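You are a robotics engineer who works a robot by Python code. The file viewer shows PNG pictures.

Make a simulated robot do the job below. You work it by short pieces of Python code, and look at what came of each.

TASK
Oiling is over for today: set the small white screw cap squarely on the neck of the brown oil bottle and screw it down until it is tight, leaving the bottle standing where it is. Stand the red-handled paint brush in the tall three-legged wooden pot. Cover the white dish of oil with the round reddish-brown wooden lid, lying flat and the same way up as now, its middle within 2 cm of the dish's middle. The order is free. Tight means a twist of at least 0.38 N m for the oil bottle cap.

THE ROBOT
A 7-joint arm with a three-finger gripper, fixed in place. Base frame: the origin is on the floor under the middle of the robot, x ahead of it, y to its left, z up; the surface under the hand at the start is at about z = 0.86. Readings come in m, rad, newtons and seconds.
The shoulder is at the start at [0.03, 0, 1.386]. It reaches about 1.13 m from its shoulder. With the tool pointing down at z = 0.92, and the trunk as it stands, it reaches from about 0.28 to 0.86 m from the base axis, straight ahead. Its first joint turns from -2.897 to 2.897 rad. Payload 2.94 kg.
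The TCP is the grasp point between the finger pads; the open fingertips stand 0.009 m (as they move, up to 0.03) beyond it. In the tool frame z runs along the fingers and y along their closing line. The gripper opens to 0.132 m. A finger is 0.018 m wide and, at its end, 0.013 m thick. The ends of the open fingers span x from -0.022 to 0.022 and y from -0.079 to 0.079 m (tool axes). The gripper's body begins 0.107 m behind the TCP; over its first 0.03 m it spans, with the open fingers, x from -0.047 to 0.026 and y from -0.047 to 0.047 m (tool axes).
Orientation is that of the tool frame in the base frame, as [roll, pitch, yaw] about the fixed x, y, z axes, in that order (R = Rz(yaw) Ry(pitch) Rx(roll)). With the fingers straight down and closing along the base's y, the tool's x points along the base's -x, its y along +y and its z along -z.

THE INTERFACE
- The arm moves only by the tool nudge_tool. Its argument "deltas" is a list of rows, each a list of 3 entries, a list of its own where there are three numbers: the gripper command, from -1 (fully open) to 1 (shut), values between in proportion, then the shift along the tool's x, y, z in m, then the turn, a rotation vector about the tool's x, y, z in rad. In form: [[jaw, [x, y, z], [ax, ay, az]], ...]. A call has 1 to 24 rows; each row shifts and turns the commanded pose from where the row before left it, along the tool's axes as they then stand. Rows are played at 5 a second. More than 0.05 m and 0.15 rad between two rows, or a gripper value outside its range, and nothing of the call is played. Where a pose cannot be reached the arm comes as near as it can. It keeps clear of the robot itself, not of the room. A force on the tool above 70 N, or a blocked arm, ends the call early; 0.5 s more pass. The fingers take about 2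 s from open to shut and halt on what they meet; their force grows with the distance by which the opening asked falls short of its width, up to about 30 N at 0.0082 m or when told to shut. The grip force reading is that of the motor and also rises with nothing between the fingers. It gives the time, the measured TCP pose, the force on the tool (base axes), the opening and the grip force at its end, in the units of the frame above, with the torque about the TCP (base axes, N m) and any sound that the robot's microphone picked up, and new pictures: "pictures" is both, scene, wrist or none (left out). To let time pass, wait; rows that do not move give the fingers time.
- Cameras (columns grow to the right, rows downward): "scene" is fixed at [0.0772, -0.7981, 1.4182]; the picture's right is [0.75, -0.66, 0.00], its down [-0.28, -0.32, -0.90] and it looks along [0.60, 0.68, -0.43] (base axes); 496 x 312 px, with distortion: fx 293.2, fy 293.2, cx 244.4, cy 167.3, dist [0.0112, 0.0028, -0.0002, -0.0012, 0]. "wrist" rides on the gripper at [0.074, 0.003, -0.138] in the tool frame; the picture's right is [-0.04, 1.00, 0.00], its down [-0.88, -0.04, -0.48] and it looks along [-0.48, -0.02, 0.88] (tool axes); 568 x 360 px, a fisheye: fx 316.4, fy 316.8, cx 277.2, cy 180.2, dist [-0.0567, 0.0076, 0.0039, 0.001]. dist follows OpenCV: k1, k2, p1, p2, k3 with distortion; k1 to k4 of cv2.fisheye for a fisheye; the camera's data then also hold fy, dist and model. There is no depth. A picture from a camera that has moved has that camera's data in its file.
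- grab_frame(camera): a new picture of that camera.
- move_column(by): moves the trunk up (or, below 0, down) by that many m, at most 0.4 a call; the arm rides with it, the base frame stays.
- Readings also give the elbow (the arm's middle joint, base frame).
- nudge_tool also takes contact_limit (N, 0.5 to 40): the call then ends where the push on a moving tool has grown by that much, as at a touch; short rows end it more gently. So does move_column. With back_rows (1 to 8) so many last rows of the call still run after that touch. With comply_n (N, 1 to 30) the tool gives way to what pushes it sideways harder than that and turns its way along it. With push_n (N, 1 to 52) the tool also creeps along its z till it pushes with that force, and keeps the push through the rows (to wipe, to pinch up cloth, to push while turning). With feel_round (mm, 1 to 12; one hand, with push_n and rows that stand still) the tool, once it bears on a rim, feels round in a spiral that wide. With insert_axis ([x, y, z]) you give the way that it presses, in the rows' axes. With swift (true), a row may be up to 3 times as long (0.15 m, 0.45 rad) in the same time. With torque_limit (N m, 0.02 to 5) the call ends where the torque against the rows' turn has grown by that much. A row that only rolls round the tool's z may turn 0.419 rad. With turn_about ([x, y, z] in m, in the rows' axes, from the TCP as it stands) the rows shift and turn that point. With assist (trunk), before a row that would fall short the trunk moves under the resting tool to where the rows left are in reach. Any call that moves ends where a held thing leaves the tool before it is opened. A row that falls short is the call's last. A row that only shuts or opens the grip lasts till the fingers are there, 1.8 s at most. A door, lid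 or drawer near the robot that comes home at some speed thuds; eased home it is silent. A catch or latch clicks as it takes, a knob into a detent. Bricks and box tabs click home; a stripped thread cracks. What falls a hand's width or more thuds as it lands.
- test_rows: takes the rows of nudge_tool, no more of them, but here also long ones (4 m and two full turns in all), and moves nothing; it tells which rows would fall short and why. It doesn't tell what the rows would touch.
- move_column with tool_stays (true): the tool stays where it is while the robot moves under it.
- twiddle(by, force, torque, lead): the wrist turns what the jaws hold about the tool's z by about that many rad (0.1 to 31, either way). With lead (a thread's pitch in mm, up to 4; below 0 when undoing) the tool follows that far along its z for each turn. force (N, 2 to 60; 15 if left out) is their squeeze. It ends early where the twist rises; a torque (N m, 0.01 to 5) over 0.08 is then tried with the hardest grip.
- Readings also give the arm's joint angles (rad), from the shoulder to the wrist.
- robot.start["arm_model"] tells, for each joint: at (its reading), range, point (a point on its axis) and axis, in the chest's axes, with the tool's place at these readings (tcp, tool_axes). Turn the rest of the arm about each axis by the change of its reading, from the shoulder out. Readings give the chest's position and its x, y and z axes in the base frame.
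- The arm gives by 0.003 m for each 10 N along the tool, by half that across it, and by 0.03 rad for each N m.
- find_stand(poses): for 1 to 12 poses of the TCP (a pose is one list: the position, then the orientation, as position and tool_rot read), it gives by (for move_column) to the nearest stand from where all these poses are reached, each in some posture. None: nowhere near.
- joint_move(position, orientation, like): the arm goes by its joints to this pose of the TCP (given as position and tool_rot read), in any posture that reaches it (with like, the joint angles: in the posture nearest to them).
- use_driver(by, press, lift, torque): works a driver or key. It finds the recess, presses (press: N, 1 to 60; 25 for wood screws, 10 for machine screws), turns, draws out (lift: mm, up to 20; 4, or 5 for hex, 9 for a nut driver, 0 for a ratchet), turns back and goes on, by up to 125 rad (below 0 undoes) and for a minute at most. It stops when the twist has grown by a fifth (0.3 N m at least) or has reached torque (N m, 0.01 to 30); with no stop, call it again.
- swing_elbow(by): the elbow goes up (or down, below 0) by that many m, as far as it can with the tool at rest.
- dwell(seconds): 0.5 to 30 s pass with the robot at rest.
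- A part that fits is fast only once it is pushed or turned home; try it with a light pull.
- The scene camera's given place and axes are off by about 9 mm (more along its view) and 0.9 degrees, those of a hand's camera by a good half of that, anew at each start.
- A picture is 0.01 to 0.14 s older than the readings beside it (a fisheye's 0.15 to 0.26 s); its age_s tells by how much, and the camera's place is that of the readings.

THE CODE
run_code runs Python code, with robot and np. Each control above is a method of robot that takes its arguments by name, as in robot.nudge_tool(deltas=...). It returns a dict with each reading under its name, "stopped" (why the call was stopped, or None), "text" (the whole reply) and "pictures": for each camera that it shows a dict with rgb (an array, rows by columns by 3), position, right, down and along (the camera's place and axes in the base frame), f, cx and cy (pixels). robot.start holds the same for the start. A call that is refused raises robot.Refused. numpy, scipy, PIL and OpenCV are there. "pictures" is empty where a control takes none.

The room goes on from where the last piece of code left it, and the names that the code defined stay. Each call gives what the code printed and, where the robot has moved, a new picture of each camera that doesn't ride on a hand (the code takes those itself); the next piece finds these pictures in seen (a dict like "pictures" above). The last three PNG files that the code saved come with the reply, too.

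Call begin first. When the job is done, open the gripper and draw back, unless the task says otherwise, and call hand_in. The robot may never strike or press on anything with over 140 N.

Request:
begin()

```text
The code runs in /workdir/runs/start0.
t: 0.0
position: [0.5679, -0.1537, 1.2984]
tool_rot: [-3.139, -0.001, 3.141]
wrist_force: [0.4, 0.5, -0.7]
wrist_torque: [0.01, 0.01, -0.03]
width: 0.1319
grasp_force: 0.0
joint angles: [0.281, 0.113, 0.504, 1.548, 0.002, 0.972, -0.281]
elbow: [0.2121, -0.0521, 1.7659]
trunk travel left (down, up): [-0.45, 0.09]
chest position: [0.0057, -0.0003, 1.3847]
chest axes: [[1.0, -0.0002, -0.0043], [0.0002, 1.0, 0.0001], [0.0043, -0.0001, 1.0]]
at 0 s; pictures: scene
```

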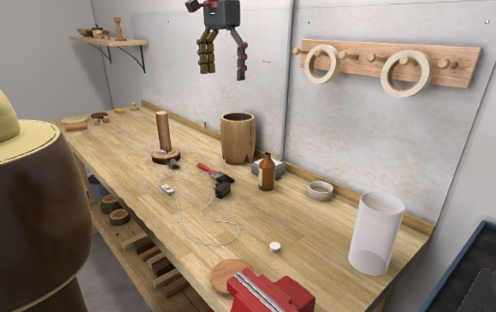

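```python
from PIL import Image
import cv2, json
print({k:(v if k not in('pictures',) else list(v.keys())) for k,v in robot.start.items()})
def save(p,name,s=2):
    im=Image.fromarray(p['rgb']); im=im.resize((im.width*s,im.height*s),Image.LANCZOS); im.save(name)
w=robot.grab_frame(camera='wrist')
print(w.keys()); 
W=w['pictures']['wrist']; print({k:v for k,v in W.items() if k!='rgb'})
S=robot.grab_frame(camera='scene')['pictures']['scene']; print({k:v for k,v in S.items() if k!='rgb'})
save(S,'s.png',3); save(W,'w.png',2)
```

```text
{'stopped': None, 'text': 't: 0.0\nposition: [0.5679, -0.1537, 1.2984]\ntool_rot: [-3.139, -0.001, 3.141]\nwrist_force: [0.4, 0.5, -0.7]\nwrist_torque: [0.01, 0.01, -0.03]\nwidth: 0.1319\ngrasp_force: 0.0\njoint angles: [0.281, 0.113, 0.504, 1.548, 0.002, 0.972, -0.281]\nelbow: [0.2121, -0.0521, 1.7659]\ntrunk travel left (down, up): [-0.45, 0.09]\nchest position: [0.0057, -0.0003, 1.3847]\nchest axes: [[1.0, -0.0002, -0.0043], [0.0002, 1.0, 0.0001], [0.0043, -0.0001, 1.0]]', 't': 0.0, 'position': [0.5679, -0.1537, 1.2984], 'tool_rot': [-3.139, -0.001, 3.141], 'wrist_force': [0.4, 0.5, -0.7], 'wrist_torque': [0.01, 0.01, -0.03], 'width': 0.1319, 'grasp_force': 0.0, 'joint angles': [0.281, 0.113, 0.504, 1.548, 0.002, 0.972, -0.281], 'elbow': [0.2121, -0.0521, 1.7659], 'trunk travel left (down, up)': [-0.45, 0.09], 'chest position': [0.0057, -0.0003, 1.3847], 'chest axes': [[1.0, -0.0002, -0.0043], [0.0002, 1.0, 0.0001], [0.0043, -0.0001, 1.0]], 'pictures': ['scene', 'wrist'], 'arm_model': {'at': [0.28152, 0.11327, 0.50405, 1.54846, 0.00105, 0.97267, -0.28187], 'range': [[-2.86234, 2.86234], [-1.46608, 2.05949], [-0.45379, 1.65806], [0.03491, 2.56563], [-2.86234, 2.86234], [-2.00713, 2.00713], [-3.00197, 3.00197]], 'point': [[0.0248, 0.0001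, -0.1768], [0.0241, 0.0002, 0.0012], [0.0474, -0.0068, 0.2235], [0.2036, -0.0522, 0.3824], [0.3313, -0.0891, 0.3433], [0.5553, -0.1537, 0.187], [0.5558, -0.1537, 0.117]], 'axis': [[0.0043, -0.0001, -1.0], [0.2778, 0.9606, 0.0011], [0.2778, 0.9606, 0.0011], [0.2778, 0.9606, 0.0011], [0.798, -0.2301, -0.557], [0.2783, 0.9605, 0.0019], [0.0076, -0.0002, -1.0]], 'slides': [False, False, False, False, False, False, False], 'tcp': [0.5573, -0.1537, -0.081], 'tool_axes': [[-1.0, 0.0002, -0.0076], [0.0002, 1.0, -0.0002], [0.0076, -0.0002, -1.0]]}}
dict_keys(['stopped', 'text', 'taken', 'pictures'])
{'position': array([ 0.4947, -0.1501,  1.4365]), 'right': array([ 0.0434,  0.999 , -0.0023]), 'down': array([ 0.8792, -0.037 ,  0.4748]), 'along': array([ 0.4744, -0.0226, -0.8801]), 'f': 316.4, 'cx': 277.2, 'cy': 180.2, 'fy': 316.8, 'dist': array([-0.0567,  0.0076,  0.0039,  0.001 ]), 'model': 'fisheye', 'age_s': 0.235}
{'position': array([ 0.0772, -0.7981,  1.4182]), 'right': array([ 0.7531, -0.6579,  0.    ]), 'down': array([-0.2804, -0.321 , -0.9046]), 'along': array([ 0.5951,  0.6813, -0.4262]), 'f': 293.2, 'cx': 244.4, 'cy': 167.3, 'fy': 293.2, 'dist': array([ 0.0112,  0.0028, -0.0002, -0.0012,  0.    ]), 'model': 'radial', 'age_s': 0.104}
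at 0 s; pictures: s.png, w.png
```

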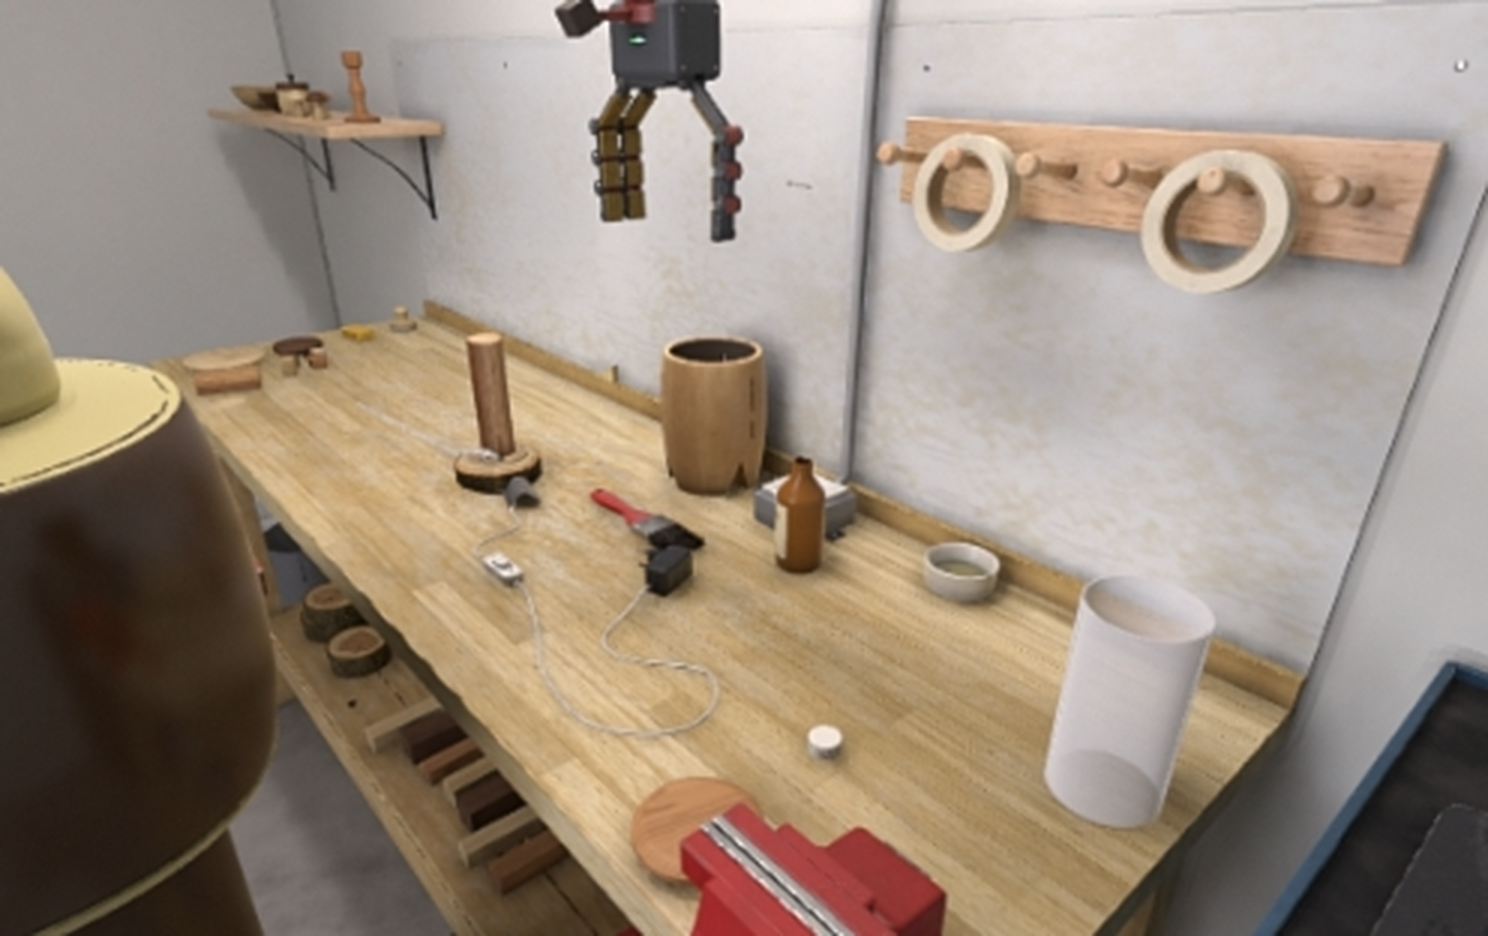

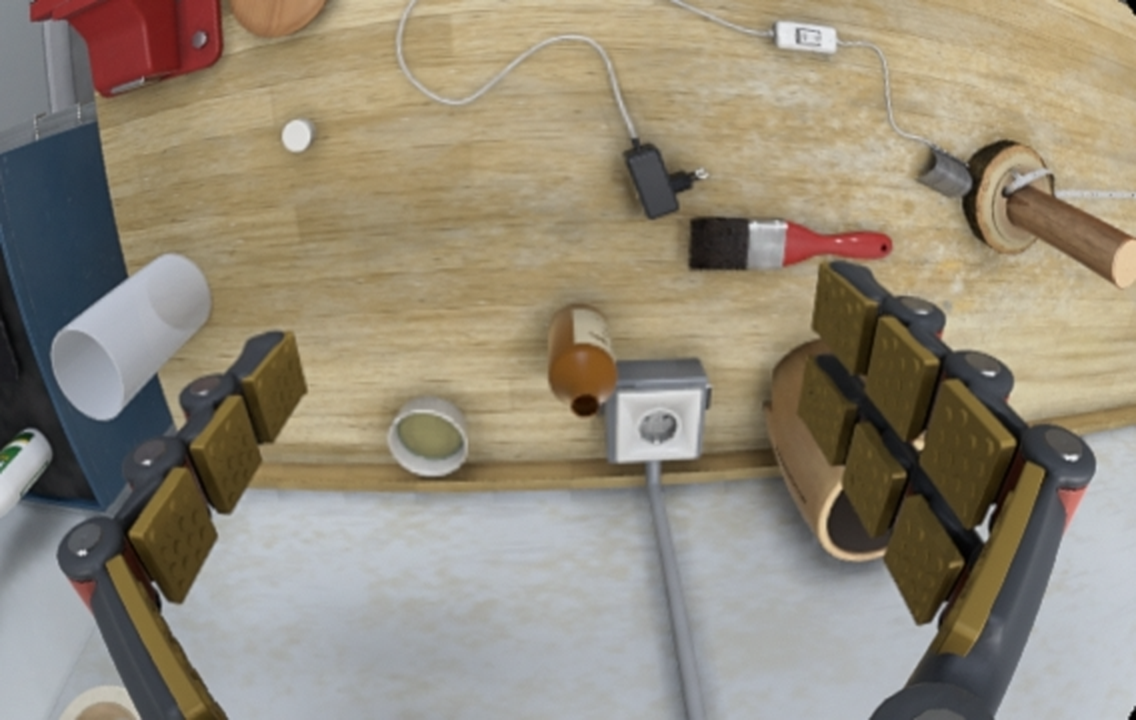

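```python
from scipy.spatial.transform import Rotation as Rot
np.set_printoptions(precision=4,suppress=True,linewidth=150)
def Kof(p): return np.array([[p['f'],0,p['cx']],[0,p.get('fy',p['f']),p['cy']],[0,0,1.]])
def Rof(p):
    M=np.stack([p['right'],p['down'],p['along']],1); u,s,vt=np.linalg.svd(M); return u@vt
def ray(p,uv):
    uv=np.array(uv,float).reshape(-1,1,2)
    if p['model']=='fisheye': n=cv2.fisheye.undistortPoints(uv,Kof(p),np.array(p['dist'],float))
    else: n=cv2.undistortPoints(uv,Kof(p),np.array(p['dist'],float))
    n=n.reshape(-1,2); d=np.c_[n,np.ones(len(n))]@Rof(p).T
    d/=np.linalg.norm(d,axis=1)[:,None]
    return d[0] if len(d)==1 else d
def onz(p,uv,z):
    d=ray(p,uv); o=np.array(p['position'])
    return o+d*((z-o[2])/d[...,2])[...,None]
def proj(p,X):
    X=np.array(X,float).reshape(-1,3); c=(X-p['position'])@Rof(p)
    if p['model']=='fisheye': uv,_=cv2.fisheye.projectPoints(c.reshape(-1,1,3),np.zeros(3),np.zeros(3),Kof(p),np.array(p['dist'],float))
    else: uv,_=cv2.projectPoints(c.reshape(-1,1,3),np.zeros(3),np.zeros(3),Kof(p),np.array(p['dist'],float))
    uv=uv.reshape(-1,2); return uv[0] if len(uv)==1 else uv
def tri(obs):
    A=np.zeros((3,3));b=np.zeros(3)
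    for p,uv in obs:
        d=ray(p,uv); M=np.eye(3)-np.outer(d,d); A+=M; b+=M@p['position']
    X=np.linalg.solve(A,b)
    return X,[np.round(proj(p,X)-uv,1) for p,uv in obs]
def s3(u,v): return ((u+.5)/3-.5,(v+.5)/3-.5)
def s2(u,v): return ((u+.5)/2-.5,(v+.5)/2-.5)
for n,a,b in [('cap top',(825,736),(296,136)),('bottle mouth',(802,461),(585,405)),('dish rim c',(961,559),(428,442)),('brush hole',(600,496),(884,247)),('post top',(485,339),(1128,262)),('pot top',(713,350),(872,520)),('white cyl top',(1148,608),(87,372)),('switch',(502,563),(808,37))]:
    print(n,*tri([(S,s3(*a)),(W,s2(*b))]))
for uv in [(632,835),(700,778),(670,880),(755,805)]: print(onz(S,s3(*uv),0.87))
```

```text
cap top [ 0.5446 -0.3863  0.899 ] [array([ 0.2, -0.1]), array([ 0.2, -0.3])]
bottle mouth [ 0.7554 -0.1397  1.0275] [array([-0.3,  0.1]), array([-0.3,  0.6])]
dish rim c [ 0.861  -0.2971  0.9243] [array([-0.5,  0.4]), array([-0.5,  1. ])]
brush hole [0.6688 0.1635 0.9042] [array([-0.,  0.]), array([-0.,  0.])]
post top [0.599  0.3096 1.1084] [array([0.6, 0.2]), array([ 1. , -0.9])]
pot top [0.8262 0.0943 1.1008] [array([ 1.4, -0.7]), array([ 1.7, -3.4])]
white cyl top [ 0.6913 -0.5742  1.0599] [array([ 0., -0.]), array([ 0., -0.])]
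switch [0.4718 0.0676 0.9098] [array([0.6, 0.1]), array([ 0.6, -0.8])]
[ 0.3647 -0.3433  0.87  ]
[ 0.4471 -0.3291  0.87  ]
[ 0.3607 -0.3992  0.87  ]
[ 0.4619 -0.3846  0.87  ]
at 0 s; pictures: none, as the robot has not moved
```

```python
import pickle
ST={'r':robot.start,'jaw':-1.0}
def Rm(r): return Rot.from_euler('xyz',r['tool_rot']).as_matrix()
def cur(): return np.array(ST['r']['position']),Rm(ST['r'])
R0=np.diag([-1.,1,-1])
def Rz(d): return Rot.from_euler('z',d,degrees=True).as_matrix()
def Ry(d): return Rot.from_euler('y',d,degrees=True).as_matrix()
def Rx(d): return Rot.from_euler('x',d,degrees=True).as_matrix()
def eul(R): return Rot.from_matrix(R).as_euler('xyz').tolist()
def brief(r):
    print('t',r.get('t'),'pos',r['position'],'rot',r['tool_rot'],'F',r['wrist_force'],'T',r['wrist_torque'],'w',r['width'],'gf',r['grasp_force'],'stop',r['stopped'])
    ex=[l for l in r['text'].split('\n') if not l.startswith(('t:','position','tool_rot','wrist_force','wrist_torque','width','grasp_force','joint angles','elbow','trunk travel','chest'))]
    if ex: print('   ',ex)
def nudge(rows,quiet=False,**k):
    r=robot.nudge_tool(deltas=rows,**k); ST['r']=r; ST['jaw']=rows[-1][0]
    if not quiet or r['stopped']: brief(r)
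    return r
def mkrows(p0,Ra,p1,Rb,jaw,step=0.03,astep=0.1):
    rv=Rot.from_matrix(Ra.T@Rb).as_rotvec(); d=np.array(p1)-p0
    n=max(1,int(np.ceil(np.linalg.norm(d)/step)),int(np.ceil(np.linalg.norm(rv)/astep)))
    rows=[];R=Ra
    for i in range(n):
        rows.append([float(jaw),(R.T@d/n).tolist(),(rv/n).tolist()]); R=R@Rot.from_rotvec(rv/n).as_matrix()
    return rows
def goto(p,R=None,jaw=None,step=0.03,astep=0.1,quiet=False,**k):
    p0,Ra=cur(); R=Ra if R is None else R; jaw=ST['jaw'] if jaw is None else jaw
    rows=mkrows(p0,Ra,p,R,jaw,step,astep)
    for i in range(0,len(rows),24):
        r=nudge(rows[i:i+24],quiet=quiet or i+24<len(rows),**k)
        if r['stopped']: break
    return r
def test(p,R=None,p0=None):
    pa,Ra=cur(); R=Ra if R is None else R
    r=robot.test_rows(deltas=mkrows(pa,Ra,p,R,ST['jaw'],0.1,0.4)); print(r['text'])
VIEWS=[]
def snap(name=None,s=2):
    robot.dwell(seconds=0.5) if False else None
    w=robot.grab_frame(camera='wrist')['pictures']['wrist']; w=dict(w); w['tp'],w['tR']=cur(); w['width']=ST['r']['width']; VIEWS.append(w)
    if name: save(w,name,s)
    print('view',len(VIEWS)-1)
    return w
def still(t=0.6):
    r=robot.dwell(seconds=t); ST['r']=r; return r
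snap()
goto([0.45,-0.33,1.22],R0); still(); snap('a.png')
goto([0.50,-0.05,1.22],R0); still(); snap('b.png')
print(ST['r']['text'])
```

```text
view 0
t 3.0 pos [0.4489, -0.3304, 1.2223] rot [-3.139, -0.001, 3.141] F [-0.1, 0.2, -0.2] T [0.02, 0.02, -0.02] w 0.1319 gf 0.1 stop None
    ["joints allow a turn about the tool's z of: [3.665, -2.269]"]
view 1
t 6.1 pos [0.5022, -0.0475, 1.221] rot [-3.137, -0.002, -3.14] F [-0.5, -1.2, -0.4] T [0.04, 0.03, 0.02] w 0.1319 gf 0.2 stop None
    ["joints allow a turn about the tool's z of: [2.967, -2.793]"]
view 2
t: 6.7
position: [0.5023, -0.0472, 1.2211]
tool_rot: [3.141, 0.003, -3.141]
wrist_force: [-0.1, -0.3, -1.0]
mean force: [-0.01, 0.3, 0.12]
wrist_torque: [-0.02, 0.04, 0.0]
width: 0.1319
grasp_force: 0.0
joint angles: [0.103, -0.016, 0.632, 1.789, 0.002, 0.733, -0.105]
elbow: [0.1874, -0.0155, 1.7702]
trunk travel left (down, up): [-0.45, 0.09]
chest position: [0.0056, 0.0009, 1.3855]
chest axes: [[1.0, 0.0001, -0.0038], [-0.0001, 1.0, -0.0007], [0.0038, 0.0007, 1.0]]
at 7 s; pictures: scene, a.png, b.png
```

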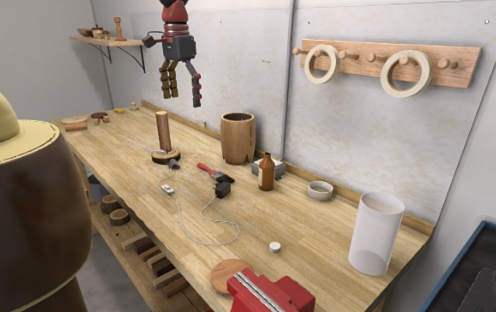

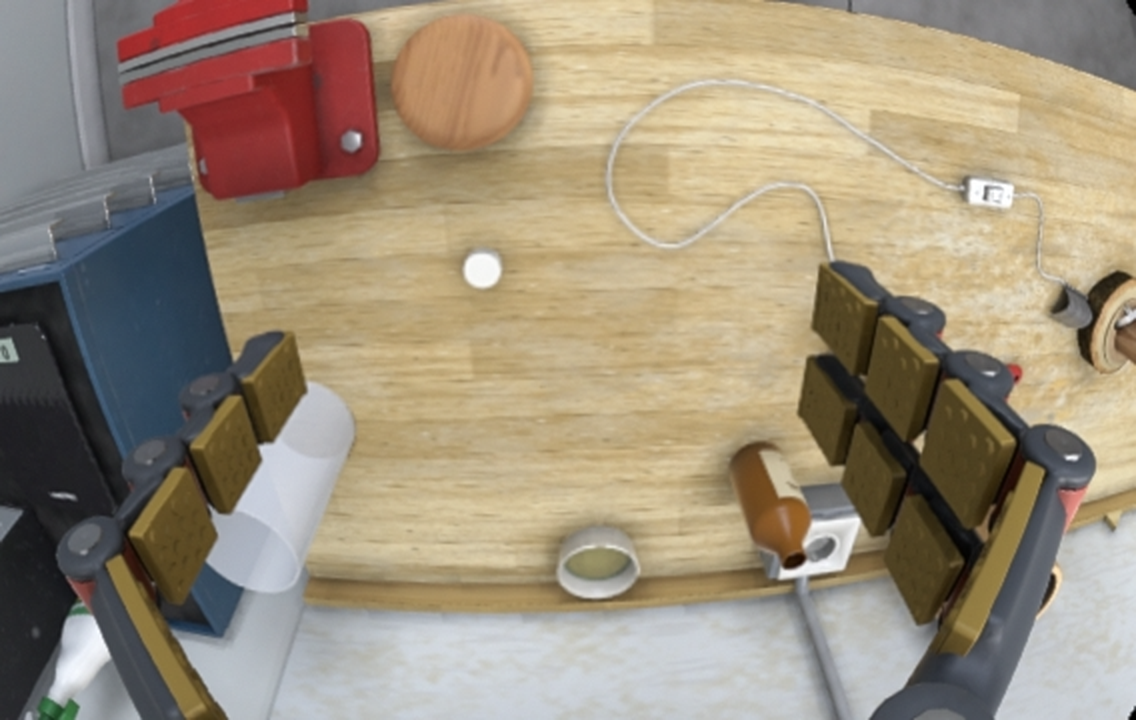

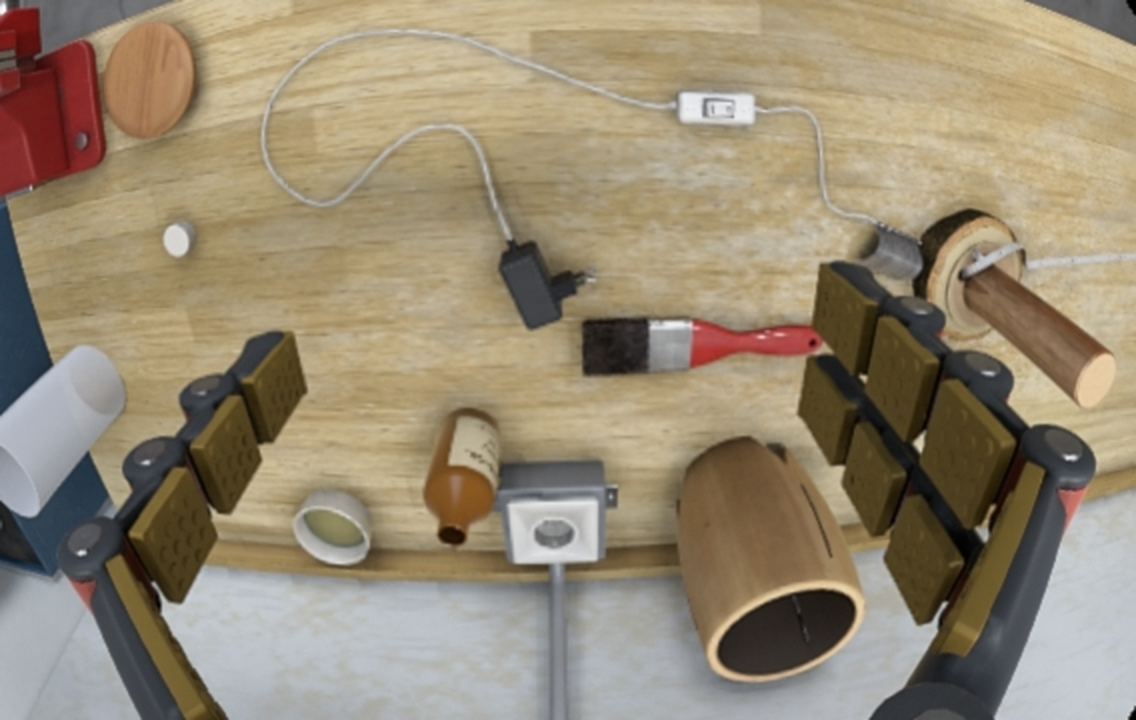

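```python
goto([0.60,-0.15,1.20],Rz(50)@R0,quiet=True); still(); snap('a.png')
goto([0.60,-0.20,1.20],Rz(100)@R0,quiet=True); still(); snap()
goto([0.55,-0.25,1.15],Rz(20)@R0,quiet=True); still(); snap()
goto([0.60,-0.20,1.20],Rz(-50)@R0,quiet=True); still(); snap('b.png')
goto([0.58,-0.10,1.20],Rz(-100)@R0,quiet=True); still(); snap('c.png')
goto([0.55,-0.15,1.17],Ry(20)@R0,quiet=True); still(); snap()
goto([0.62,-0.15,1.20],R0); still(); snap()
```

```text
view 3
view 4
view 5
view 6
view 7
view 8
t 29.2 pos [0.6191, -0.1518, 1.1999] rot [-3.139, -0.004, 3.14] F [-0.7, -0.2, -0.2] T [-0.01, -0.02, 0.0] w 0.1319 gf 0.0 stop None
    ["joints allow a turn about the tool's z of: [3.142, -2.618]"]
view 9
at 30 s; pictures: scene, a.png, b.png, c.png
```

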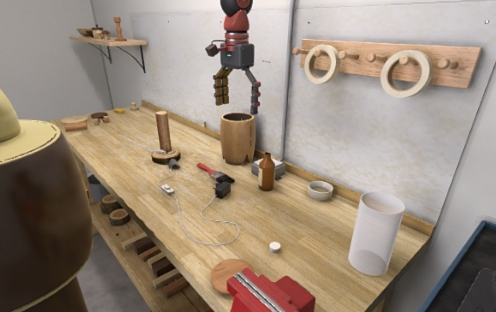

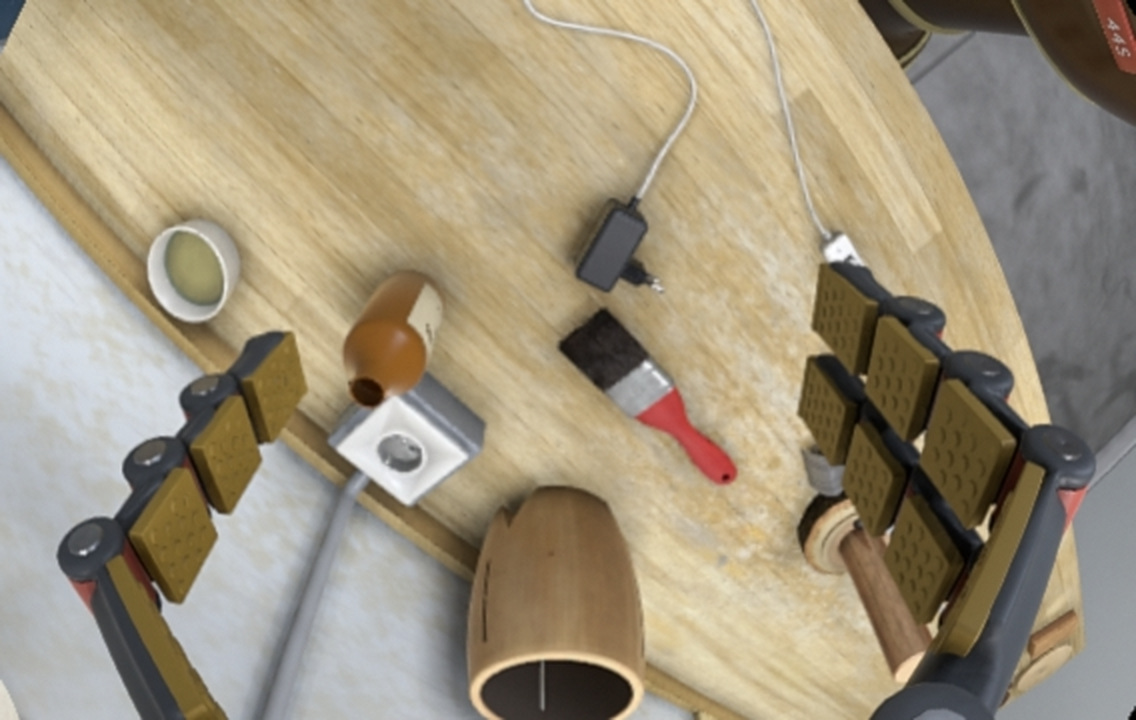

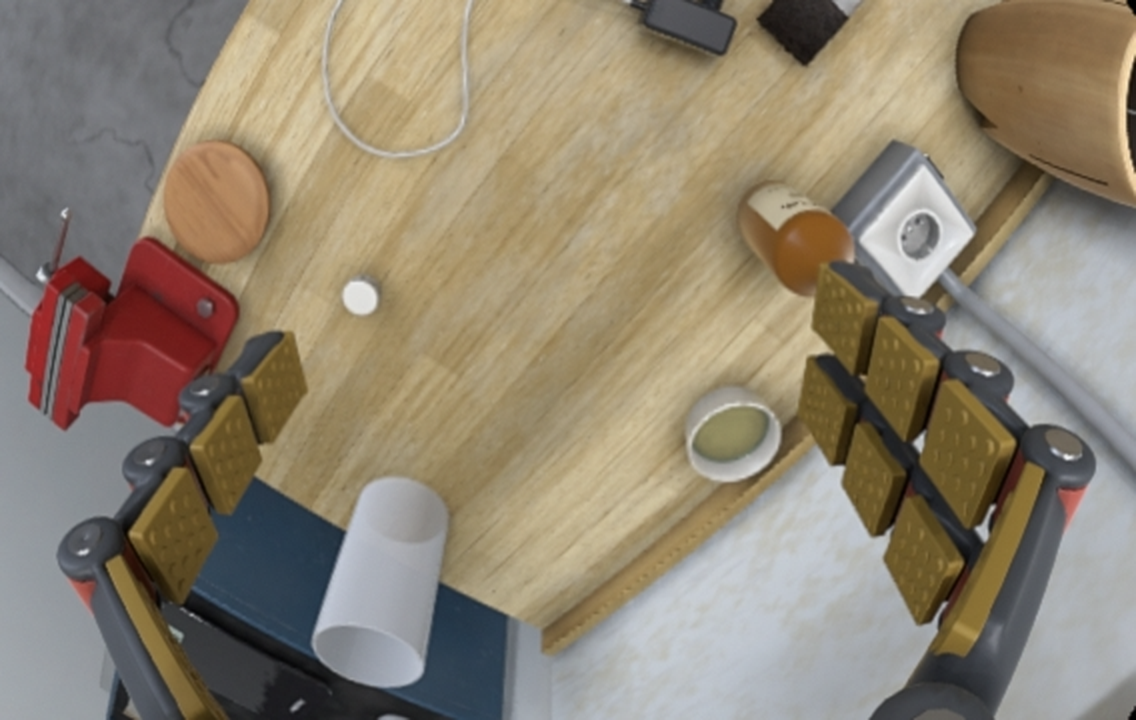

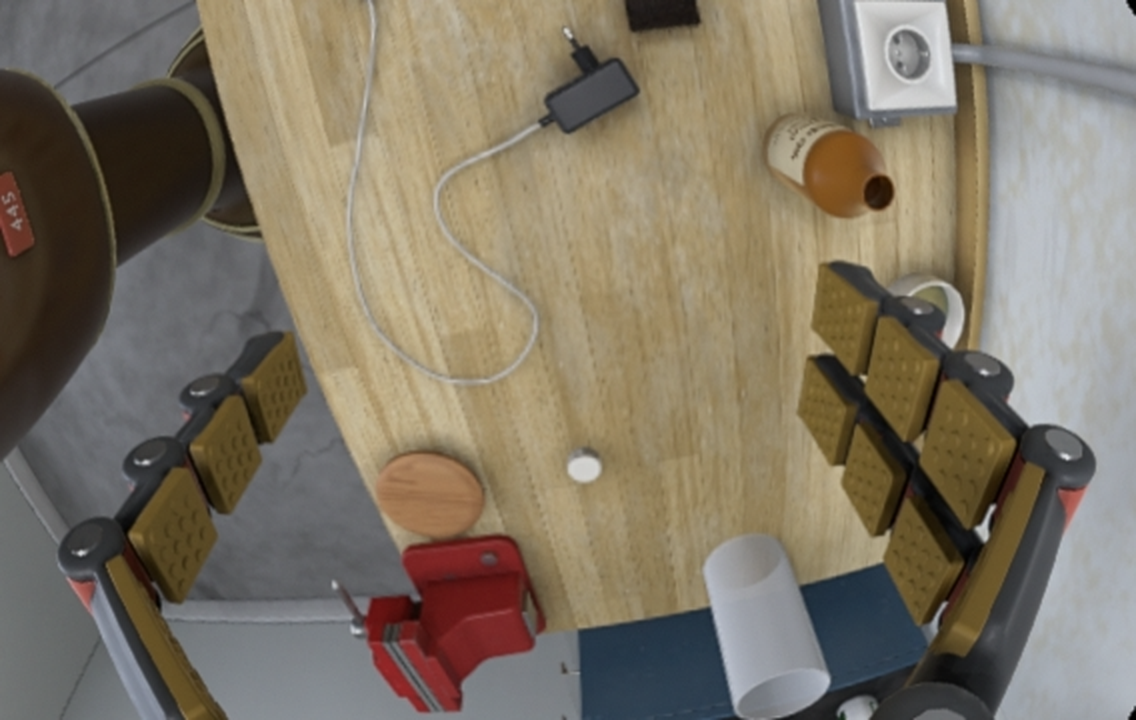

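```python
from scipy.optimize import least_squares
def ortho(p,z,x0=0.3,x1=0.95,y0=-0.65,y1=0.4,res=0.001):
    xs=np.arange(x0,x1,res); ys=np.arange(y0,y1,res)
    Y,X=np.meshgrid(ys,xs); P=np.stack([X,Y,np.full_like(X,z)],-1).reshape(-1,3)
    uv=proj(p,P).reshape(len(xs),len(ys),2).astype(np.float32)
    front=(((P-p['position'])@p['along'])>0.02).reshape(len(xs),len(ys))
    uv[~front]=-100
    return cv2.remap(p['rgb'],uv[...,0],uv[...,1],cv2.INTER_CUBIC),uv
fm=np.ones((360,568),np.uint8)
cv2.fillPoly(fm,[np.array([(20,360),(20,260),(110,160),(160,160),(160,210),(100,310),(120,360)])],0)
cv2.fillPoly(fm,[np.array([(392,125),(440,125),(555,210),(555,260),(500,360),(430,360),(392,220)])],0)
fm=cv2.erode(fm,np.ones((7,7),np.uint8),borderValue=0,borderType=cv2.BORDER_CONSTANT)
def prep(p,z):
    o,uv=ortho(p,z); m=cv2.remap(fm,uv[...,0],uv[...,1],cv2.INTER_NEAREST)
    g=cv2.cvtColor(o,cv2.COLOR_RGB2GRAY).astype(np.float32)
    h=cv2.GaussianBlur(g,(0,0),1.2)-cv2.GaussianBlur(g,(0,0),6)
    hsv=cv2.cvtColor(cv2.GaussianBlur(o,(0,0),1),cv2.COLOR_RGB2HSV)
    wood=(hsv[...,0]>=16)&(hsv[...,0]<=27)&(hsv[...,1]>35)&(hsv[...,2]>120)
    return h,(m>0)&wood,uv
def matches(views,z,sr=14,hw=22):
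    PP=[prep(p,z) for p in views]; M=[]
    for cx in range(60,600,30):
      for cy in range(60,1000,30):
        ok=[i for i,(h,m,uv) in enumerate(PP) if cx-hw-sr>=0 and m[cx-hw:cx+hw+1,cy-hw:cy+hw+1].mean()>0.995]
        if len(ok)<2: continue
        ok.sort(key=lambda i:-np.linalg.norm(PP[i][2][cx+5,cy+5]-PP[i][2][cx-5,cy-5])*np.linalg.norm(PP[i][2][cx+5,cy-5]-PP[i][2][cx-5,cy+5]))
        i=ok[0]; T=PP[i][0][cx-hw:cx+hw+1,cy-hw:cy+hw+1]
        for j in ok[1:]:
            I=PP[j][0][cx-hw-sr:cx+hw+sr+1,cy-hw-sr:cy+hw+sr+1]
            c=cv2.matchTemplate(I,T,cv2.TM_CCOEFF_NORMED); a,b=np.unravel_index(c.argmax(),c.shape)
            if c[a,b]<0.72 or a in(0,2*sr) or b in(0,2*sr): continue
            da=(c[a-1,b]-c[a+1,b])/2/(c[a-1,b]+c[a+1,b]-2*c[a,b]); db=(c[a,b-1]-c[a,b+1])/2/(c[a,b-1]+c[a,b+1]-2*c[a,b])
            Pj=[0.3+(cx+a+da-sr)*.001,-0.65+(cy+b+db-sr)*.001,z]
            M.append((i,j,PP[i][2][cx,cy].astype(float),proj(views[j],Pj)))
    return M
def corr(p,x,dv=None):
    q=dict(p); R=p['tR']; Rc=Rof(p) if 'R_raw' not in p else p['R_raw']; pos=p.get('p_raw',p['position'])
    q['R_raw']=Rc; q['p_raw']=pos
    Rn=R@Rot.from_rotvec(x[3:6]).as_matrix()@R.T@Rc; pn=pos+R@x[:3]
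    if dv is not None: Rn=Rot.from_rotvec(dv[3:]).as_matrix()@Rn; pn=pn+dv[:3]
    q['position']=pn; q['right'],q['down'],q['along']=Rn.T; return q
def calib(views,M,x0):
    n=len(views); I=np.array([m[0] for m in M]);J=np.array([m[1] for m in M])
    di=np.array([ray(views[m[0]],m[2])@Rof(views[m[0]]) for m in M]); dj=np.array([ray(views[m[1]],m[3])@Rof(views[m[1]]) for m in M])
    def f(x):
        V=[corr(v,x,x[7+6*k:13+6*k]) for k,v in enumerate(views)]
        Rs=np.array([np.stack([v['right'],v['down'],v['along']],1) for v in V]); ps=np.array([v['position'] for v in V])
        def hit(I,d):
            D=np.einsum('nij,nj->ni',Rs[I],d); return ps[I]+D*((x[6]-ps[I][:,2])/D[:,2])[:,None]
        e=(hit(I,di)-hit(J,dj))[:,:2]/0.0007
        e=np.sign(e)*np.sqrt(np.log1p(e**2))
        return np.r_[e.ravel(),(x[7:].reshape(-1,6)/np.r_[[0.0003]*3,[0.0015]*3]).ravel(),x[:3]/0.005,x[3:6]/0.01]
    s=least_squares(f,np.r_[x0,np.zeros(6*n)],x_scale=0.001); return s
x=np.r_[np.zeros(6),0.865]
for it in range(2):
    V=[corr(v,x) for v in VIEWS]; M=matches(V,x[6],sr=14 if it==0 else 6); s=calib(V,M,x[:7]); x=s.x[:7]
    print(len(M),x,np.median(np.abs(s.fun[:2*len(M)])))
print(s.x[7:].reshape(-1,6))
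CAL=x.copy()
```

```text
1410 [-0.0026  0.0004  0.0074 -0.0038 -0.0012  0.0016  0.8607] 0.19600526926845685
1408 [-0.0025  0.0004  0.0074 -0.0039 -0.0013  0.0016  0.8607] 0.19758613609586467
[[ 0.0001  0.      0.0002  0.0014 -0.0021 -0.0004]
 [-0.0001  0.0002 -0.0003 -0.0001  0.001  -0.0002]
 [ 0.     -0.0005  0.0009 -0.0006 -0.0012  0.001 ]
 [-0.0003  0.0002  0.0001  0.0006 -0.0008 -0.0006]
 [-0.     -0.0001 -0.0001 -0.0017 -0.0019  0.0002]
 [ 0.0001  0.0003 -0.0005 -0.0016  0.0013  0.0002]
 [ 0.     -0.      0.0002 -0.0017 -0.0018 -0.0008]
 [ 0.      0.0003  0.0001  0.0002 -0.0014  0.0006]
 [-0.0001 -0.0006 -0.0002  0.0001  0.0024  0.0014]
 [ 0.0002  0.0004 -0.0005  0.0009 -0.0008 -0.0014]]
at 30 s; pictures: none, as the robot has not moved
```

```python
def C(i): return corr(VIEWS[i],CAL)
TZ=0.8607
def T2(name,obs):
    X,e=tri([(C(i),s2(*uv)) for i,uv in obs]); print(name,X,[tuple(a.tolist()) for a in e]); return X
T2('cap top',[(0,(296,136)),(1,(482,270)),(2,(176,240)),(6,(359,297)),(7,(583,467))])
T2('mouth',[(0,(585,405)),(1,(793,560)),(2,(452,536)),(3,(365,392)),(7,(878,192))])
T2('dish',[(0,(428,442)),(1,(598,568)),(2,(331,533)),(3,(188,272)),(6,(733,441))])
T2('lid',[(1,(462,81)),(2,(148,78)),(6,(215,201)),(7,(429,495))])
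T2('brush hole',[(0,(884,247)),(2,(813,343)),(3,(726,477))])
T2('pot',[(2,(785,630)),(3,(556,696))])
T2('post',[(0,(1128,262)),(2,(1094,379))])
T2('whitecyl',[(0,(87,372)),(6,(369,655)),(7,(783,692))])
o,_=ortho(C(2),TZ); Image.fromarray(o).save('a.png')
o,_=ortho(C(1),TZ); Image.fromarray(o).save('b.png')
```

```text
cap top [ 0.5493 -0.39    0.8744] [(0.6, -0.2), (0.2, -1.1), (-0.4, 0.4), (0.1, 0.3), (0.5, 0.3)]
mouth [ 0.7709 -0.1374  1.0018] [(-0.1, 0.8), (0.1, -0.5), (-0.6, 0.2), (0.8, -0.4), (0.2, -0.4)]
dish [ 0.8794 -0.3011  0.8907] [(0.0, -0.2), (-0.2, -0.3), (-0.0, 0.4), (0.3, 0.2), (-0.1, 0.2)]
lid [ 0.3963 -0.3938  0.8712] [(0.3, -0.9), (-0.6, 0.9), (-0.2, 0.2), (0.0, -0.7)]
brush hole [0.6813 0.1805 0.8747] [(0.3, 0.5), (-0.4, -0.5), (0.2, -0.0)]
pot [0.8572 0.1318 1.0553] [(0.4, 1.2), (0.3, -1.2)]
post [0.6118 0.3403 1.0792] [(-0.3, -0.1), (0.4, 0.2)]
whitecyl [ 0.7016 -0.5868  1.0387] [(0.2, 0.7), (-0.8, -0.1), (-0.1, -0.3)]
at 30 s; pictures: a.png, b.png
```

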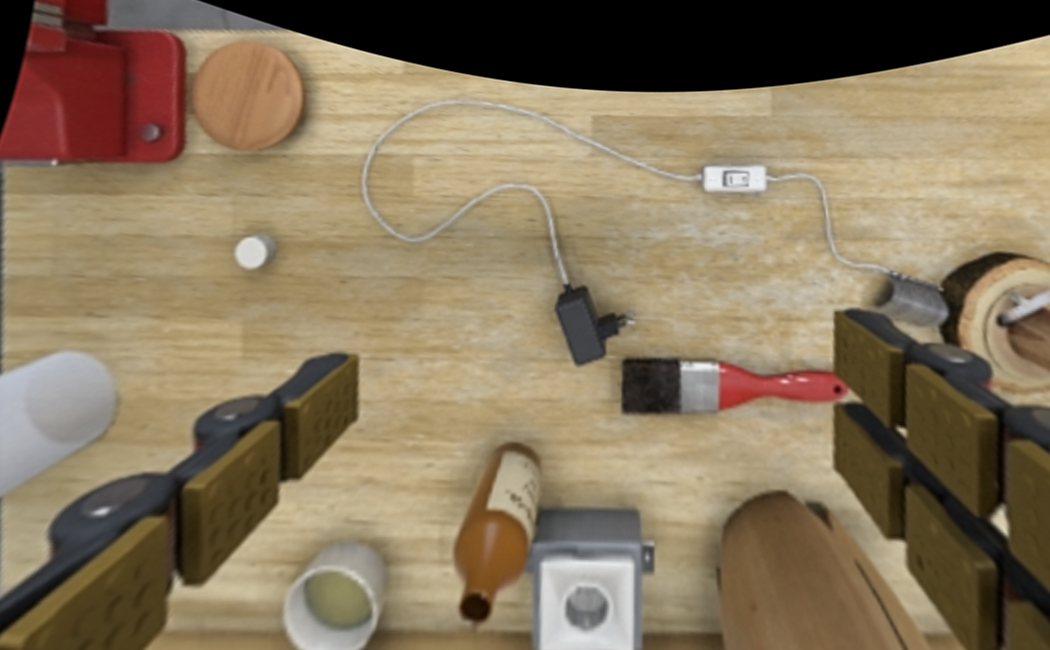

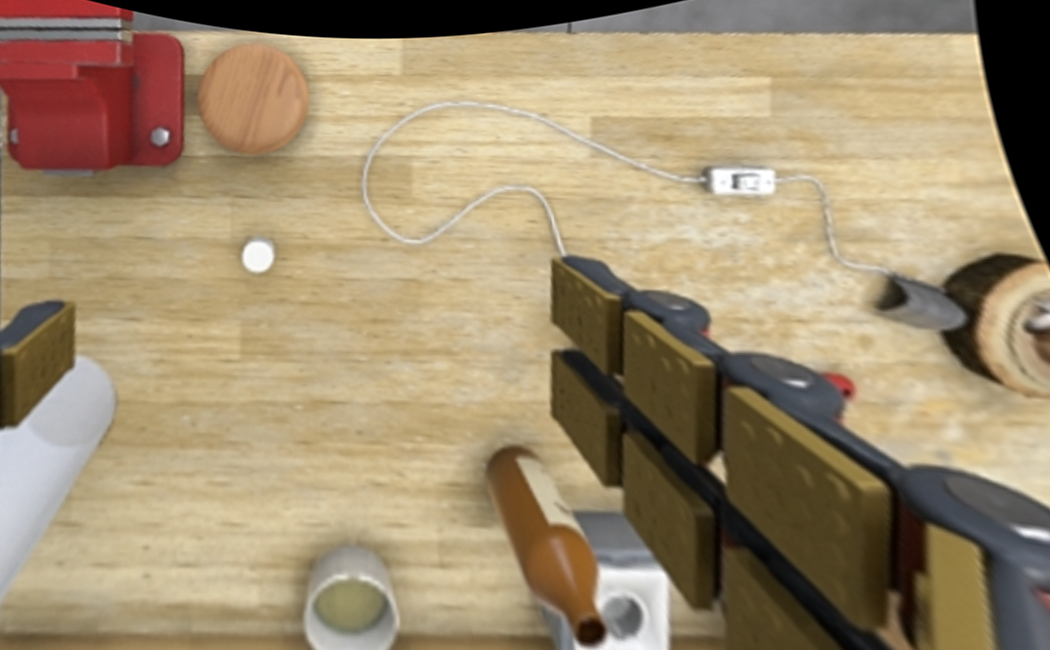

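```python
Rt=Ry(-45)@R0
print(Rt[:,2])
test([0.62,-0.15,1.25],Rt)
goto([0.62,-0.15,1.25],Rt,quiet=True); still(); snap('a.png')
goto([0.62,-0.40,1.25],Rt); still(); snap('b.png')
save(robot.grab_frame(camera='scene')['pictures']['scene'],'c.png',3)
```

```text
[ 0.7071  0.     -0.7071]
every row is in reach
view 10
t 35.6 pos [0.6206, -0.4028, 1.2472] rot [3.13, 0.784, 3.138] F [-0.6, 0.0, -0.2] T [-0.02, 0.01, -0.03] w 0.1319 gf 0.1 stop None
    ["joints allow a turn about the tool's z of: [5.061, -1.571]"]
view 11
at 36 s; pictures: scene, a.png, b.png, c.png
```

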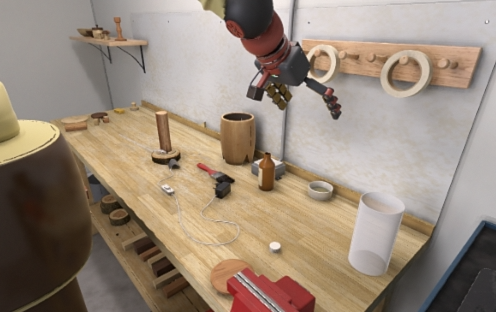

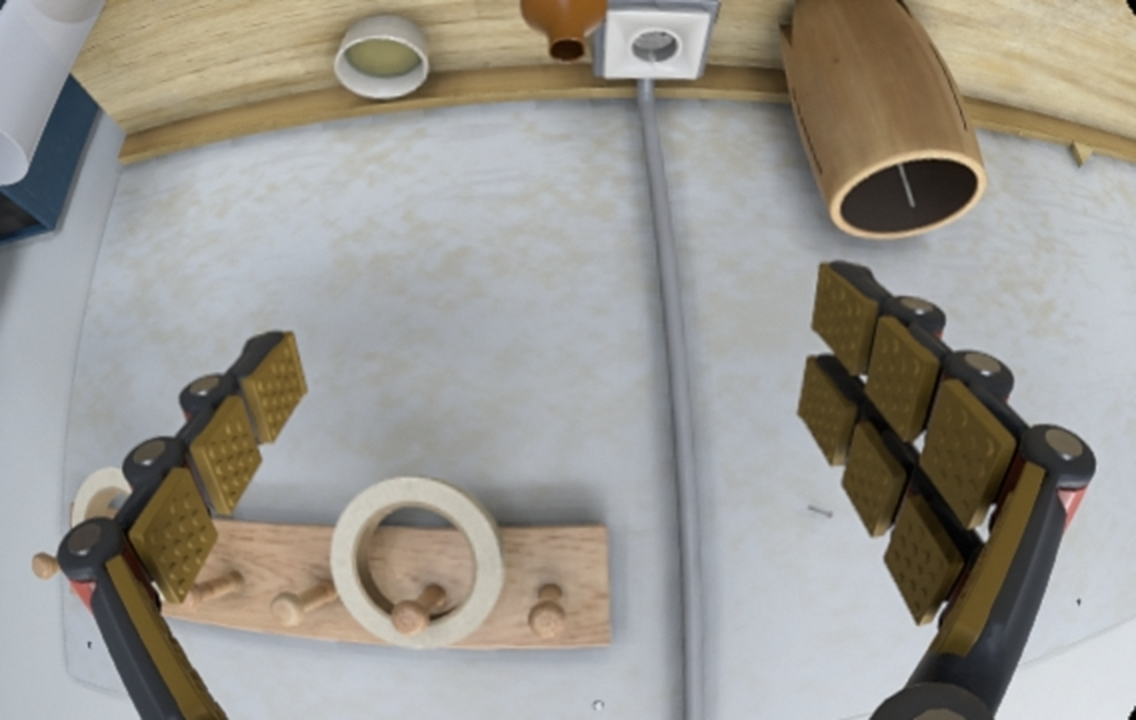

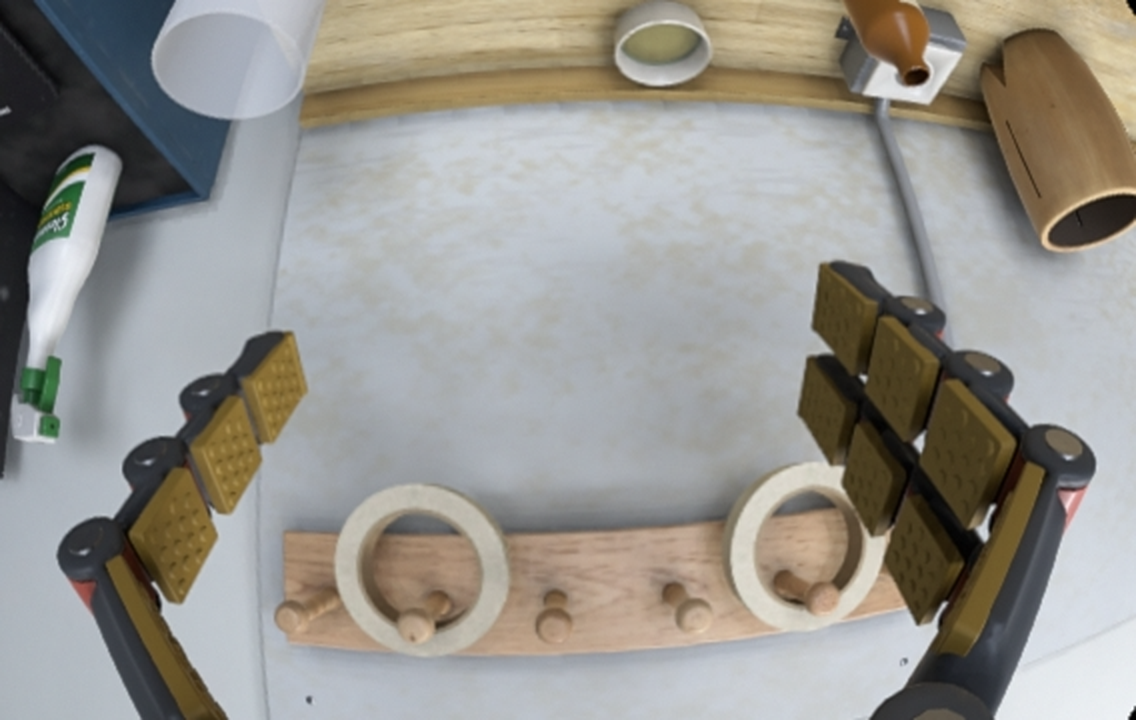

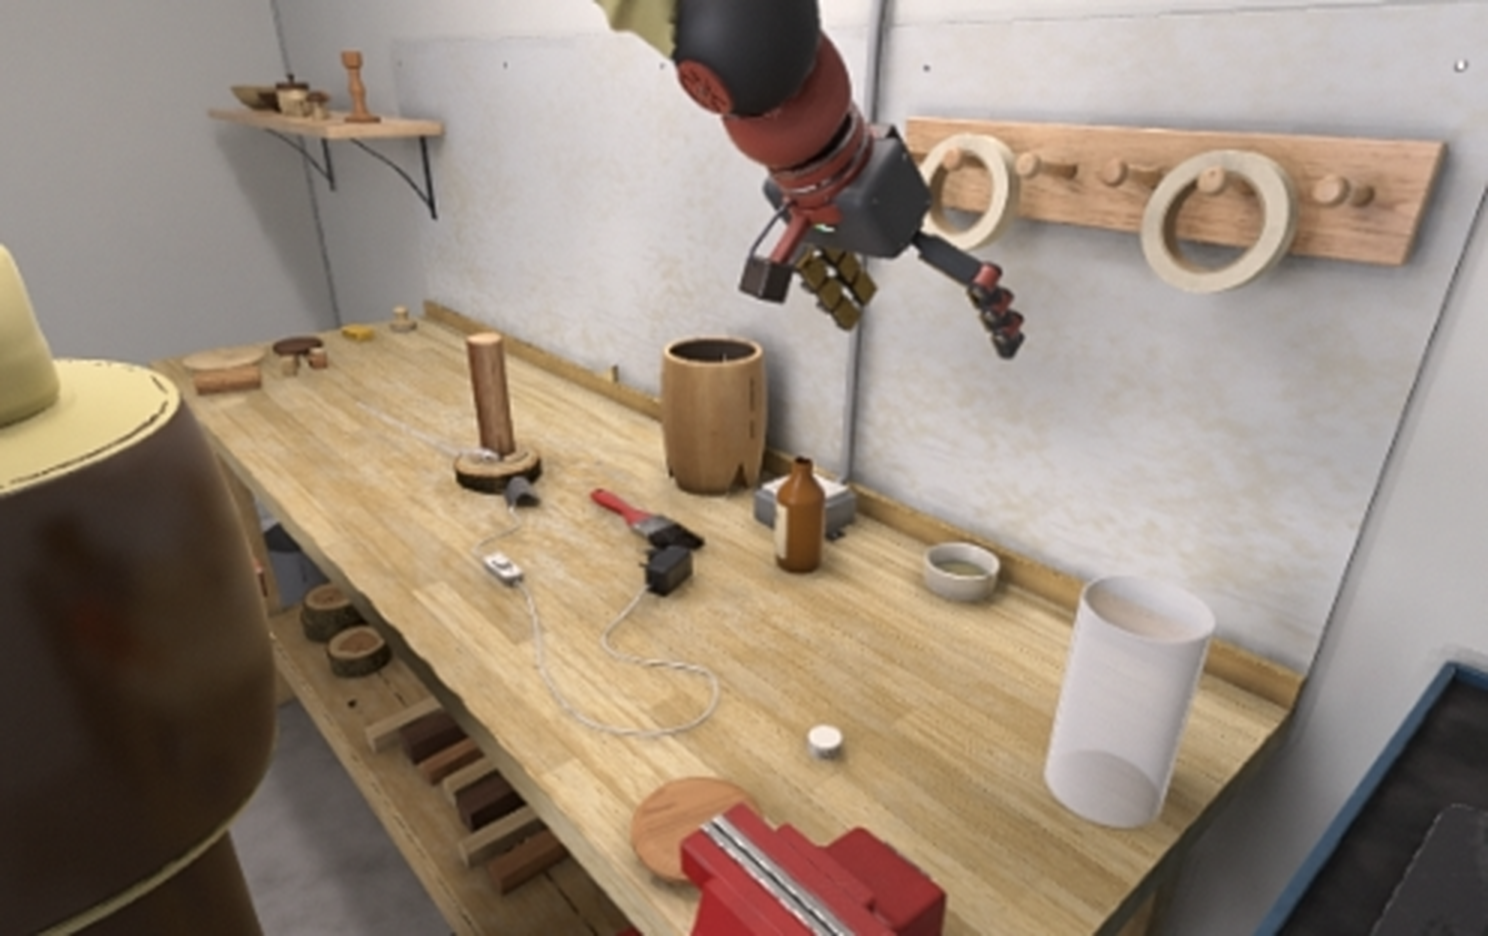

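```python
T2('peg2 tip',[(10,(409,617)),(11,(821,599))])
T2('peg3 tip',[(10,(286,607)),(11,(692,615))])
T2('peg3 root',[(10,(328,590)),(11,(675,594))])
T2('ring bottom',[(10,(414,481)),(11,(812,466))])
T2('lip end top',[(10,(119,163)),(11,(300,128)),(6,(549,655))])
T2('lip end bot',[(10,(126,135)),(11,(304,96)),(6,(542,629))])
for uv in [(430,70),(330,85),(500,66)]: print('lip foot',onz(C(10),s2(*uv),TZ))
for uv in [(430,104),(330,116),(500,101)]: print('lip top',onz(C(10),s2(*uv),0.89))
for name,p,R in [('dish',[0.879,-0.301,0.90],R0),('dish10',[0.879,-0.301,0.90],Ry(-10)@R0),('bottle',[0.771,-0.137,1.0],R0),('pot',[0.857,0.132,1.05],R0),('potH',[0.857,0.132,1.25],R0),('lid',[0.396,-0.394,0.87],Rz(-90)@R0),('lid',[0.396,-0.394,0.87],Rz(90)@R0)]:
    print(name,robot.find_stand(poses=[p+eul(R)])['text'])
    test(p,R)
```

```text
peg2 tip [ 0.8562 -0.2453  1.3402] [(0.0, -0.2), (0.0, 0.2)]
peg3 tip [ 0.8563 -0.3298  1.3393] [(0.0, -0.3), (0.0, 0.3)]
peg3 root [ 0.9282 -0.3282  1.3317] [(0.0, -0.2), (0.0, 0.2)]
ring bottom [ 0.8646 -0.2423  1.2539] [(-0.0, -0.5), (0.0, 0.5)]
lip end top [ 0.9422 -0.6536  0.8939] [(0.5, 0.1), (0.0, -0.5), (-0.3, 0.5)]
lip end bot [ 0.9324 -0.6518  0.8585] [(-0.4, -0.3), (0.3, -0.4), (0.5, 0.5)]
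lip foot [ 0.928  -0.264   0.8607]
lip foot [ 0.9291 -0.3697  0.8607]
lip foot [ 0.9318 -0.1953  0.8607]
lip top [ 0.9476 -0.2653  0.89  ]
lip top [ 0.9454 -0.37    0.89  ]
lip top [ 0.9526 -0.1969  0.89  ]
dish by: None
would fall short: row 5 (row 5: the arm is stretched; short by 0.056 m and 0.087 rad; no clear posture reaches the last pose from here; with assist the robot looks for a place from which the rows are in reach)
dish10 by: None
would fall short: row 5 (row 5: the arm is stretched; short by 0.019 m and 0.035 rad; the last pose is in reach with the trunk moved by -0.1 m; with assist the robot looks for a place from which the rows are in reach)
bottle by: -0.1
every row is in reach
pot by: None
every row is in reach
potH by: None
every row is in reach
lid by: 0.0
every row is in reach
lid by: 0.0
every row is in reach
at 36 s; pictures: scene
```

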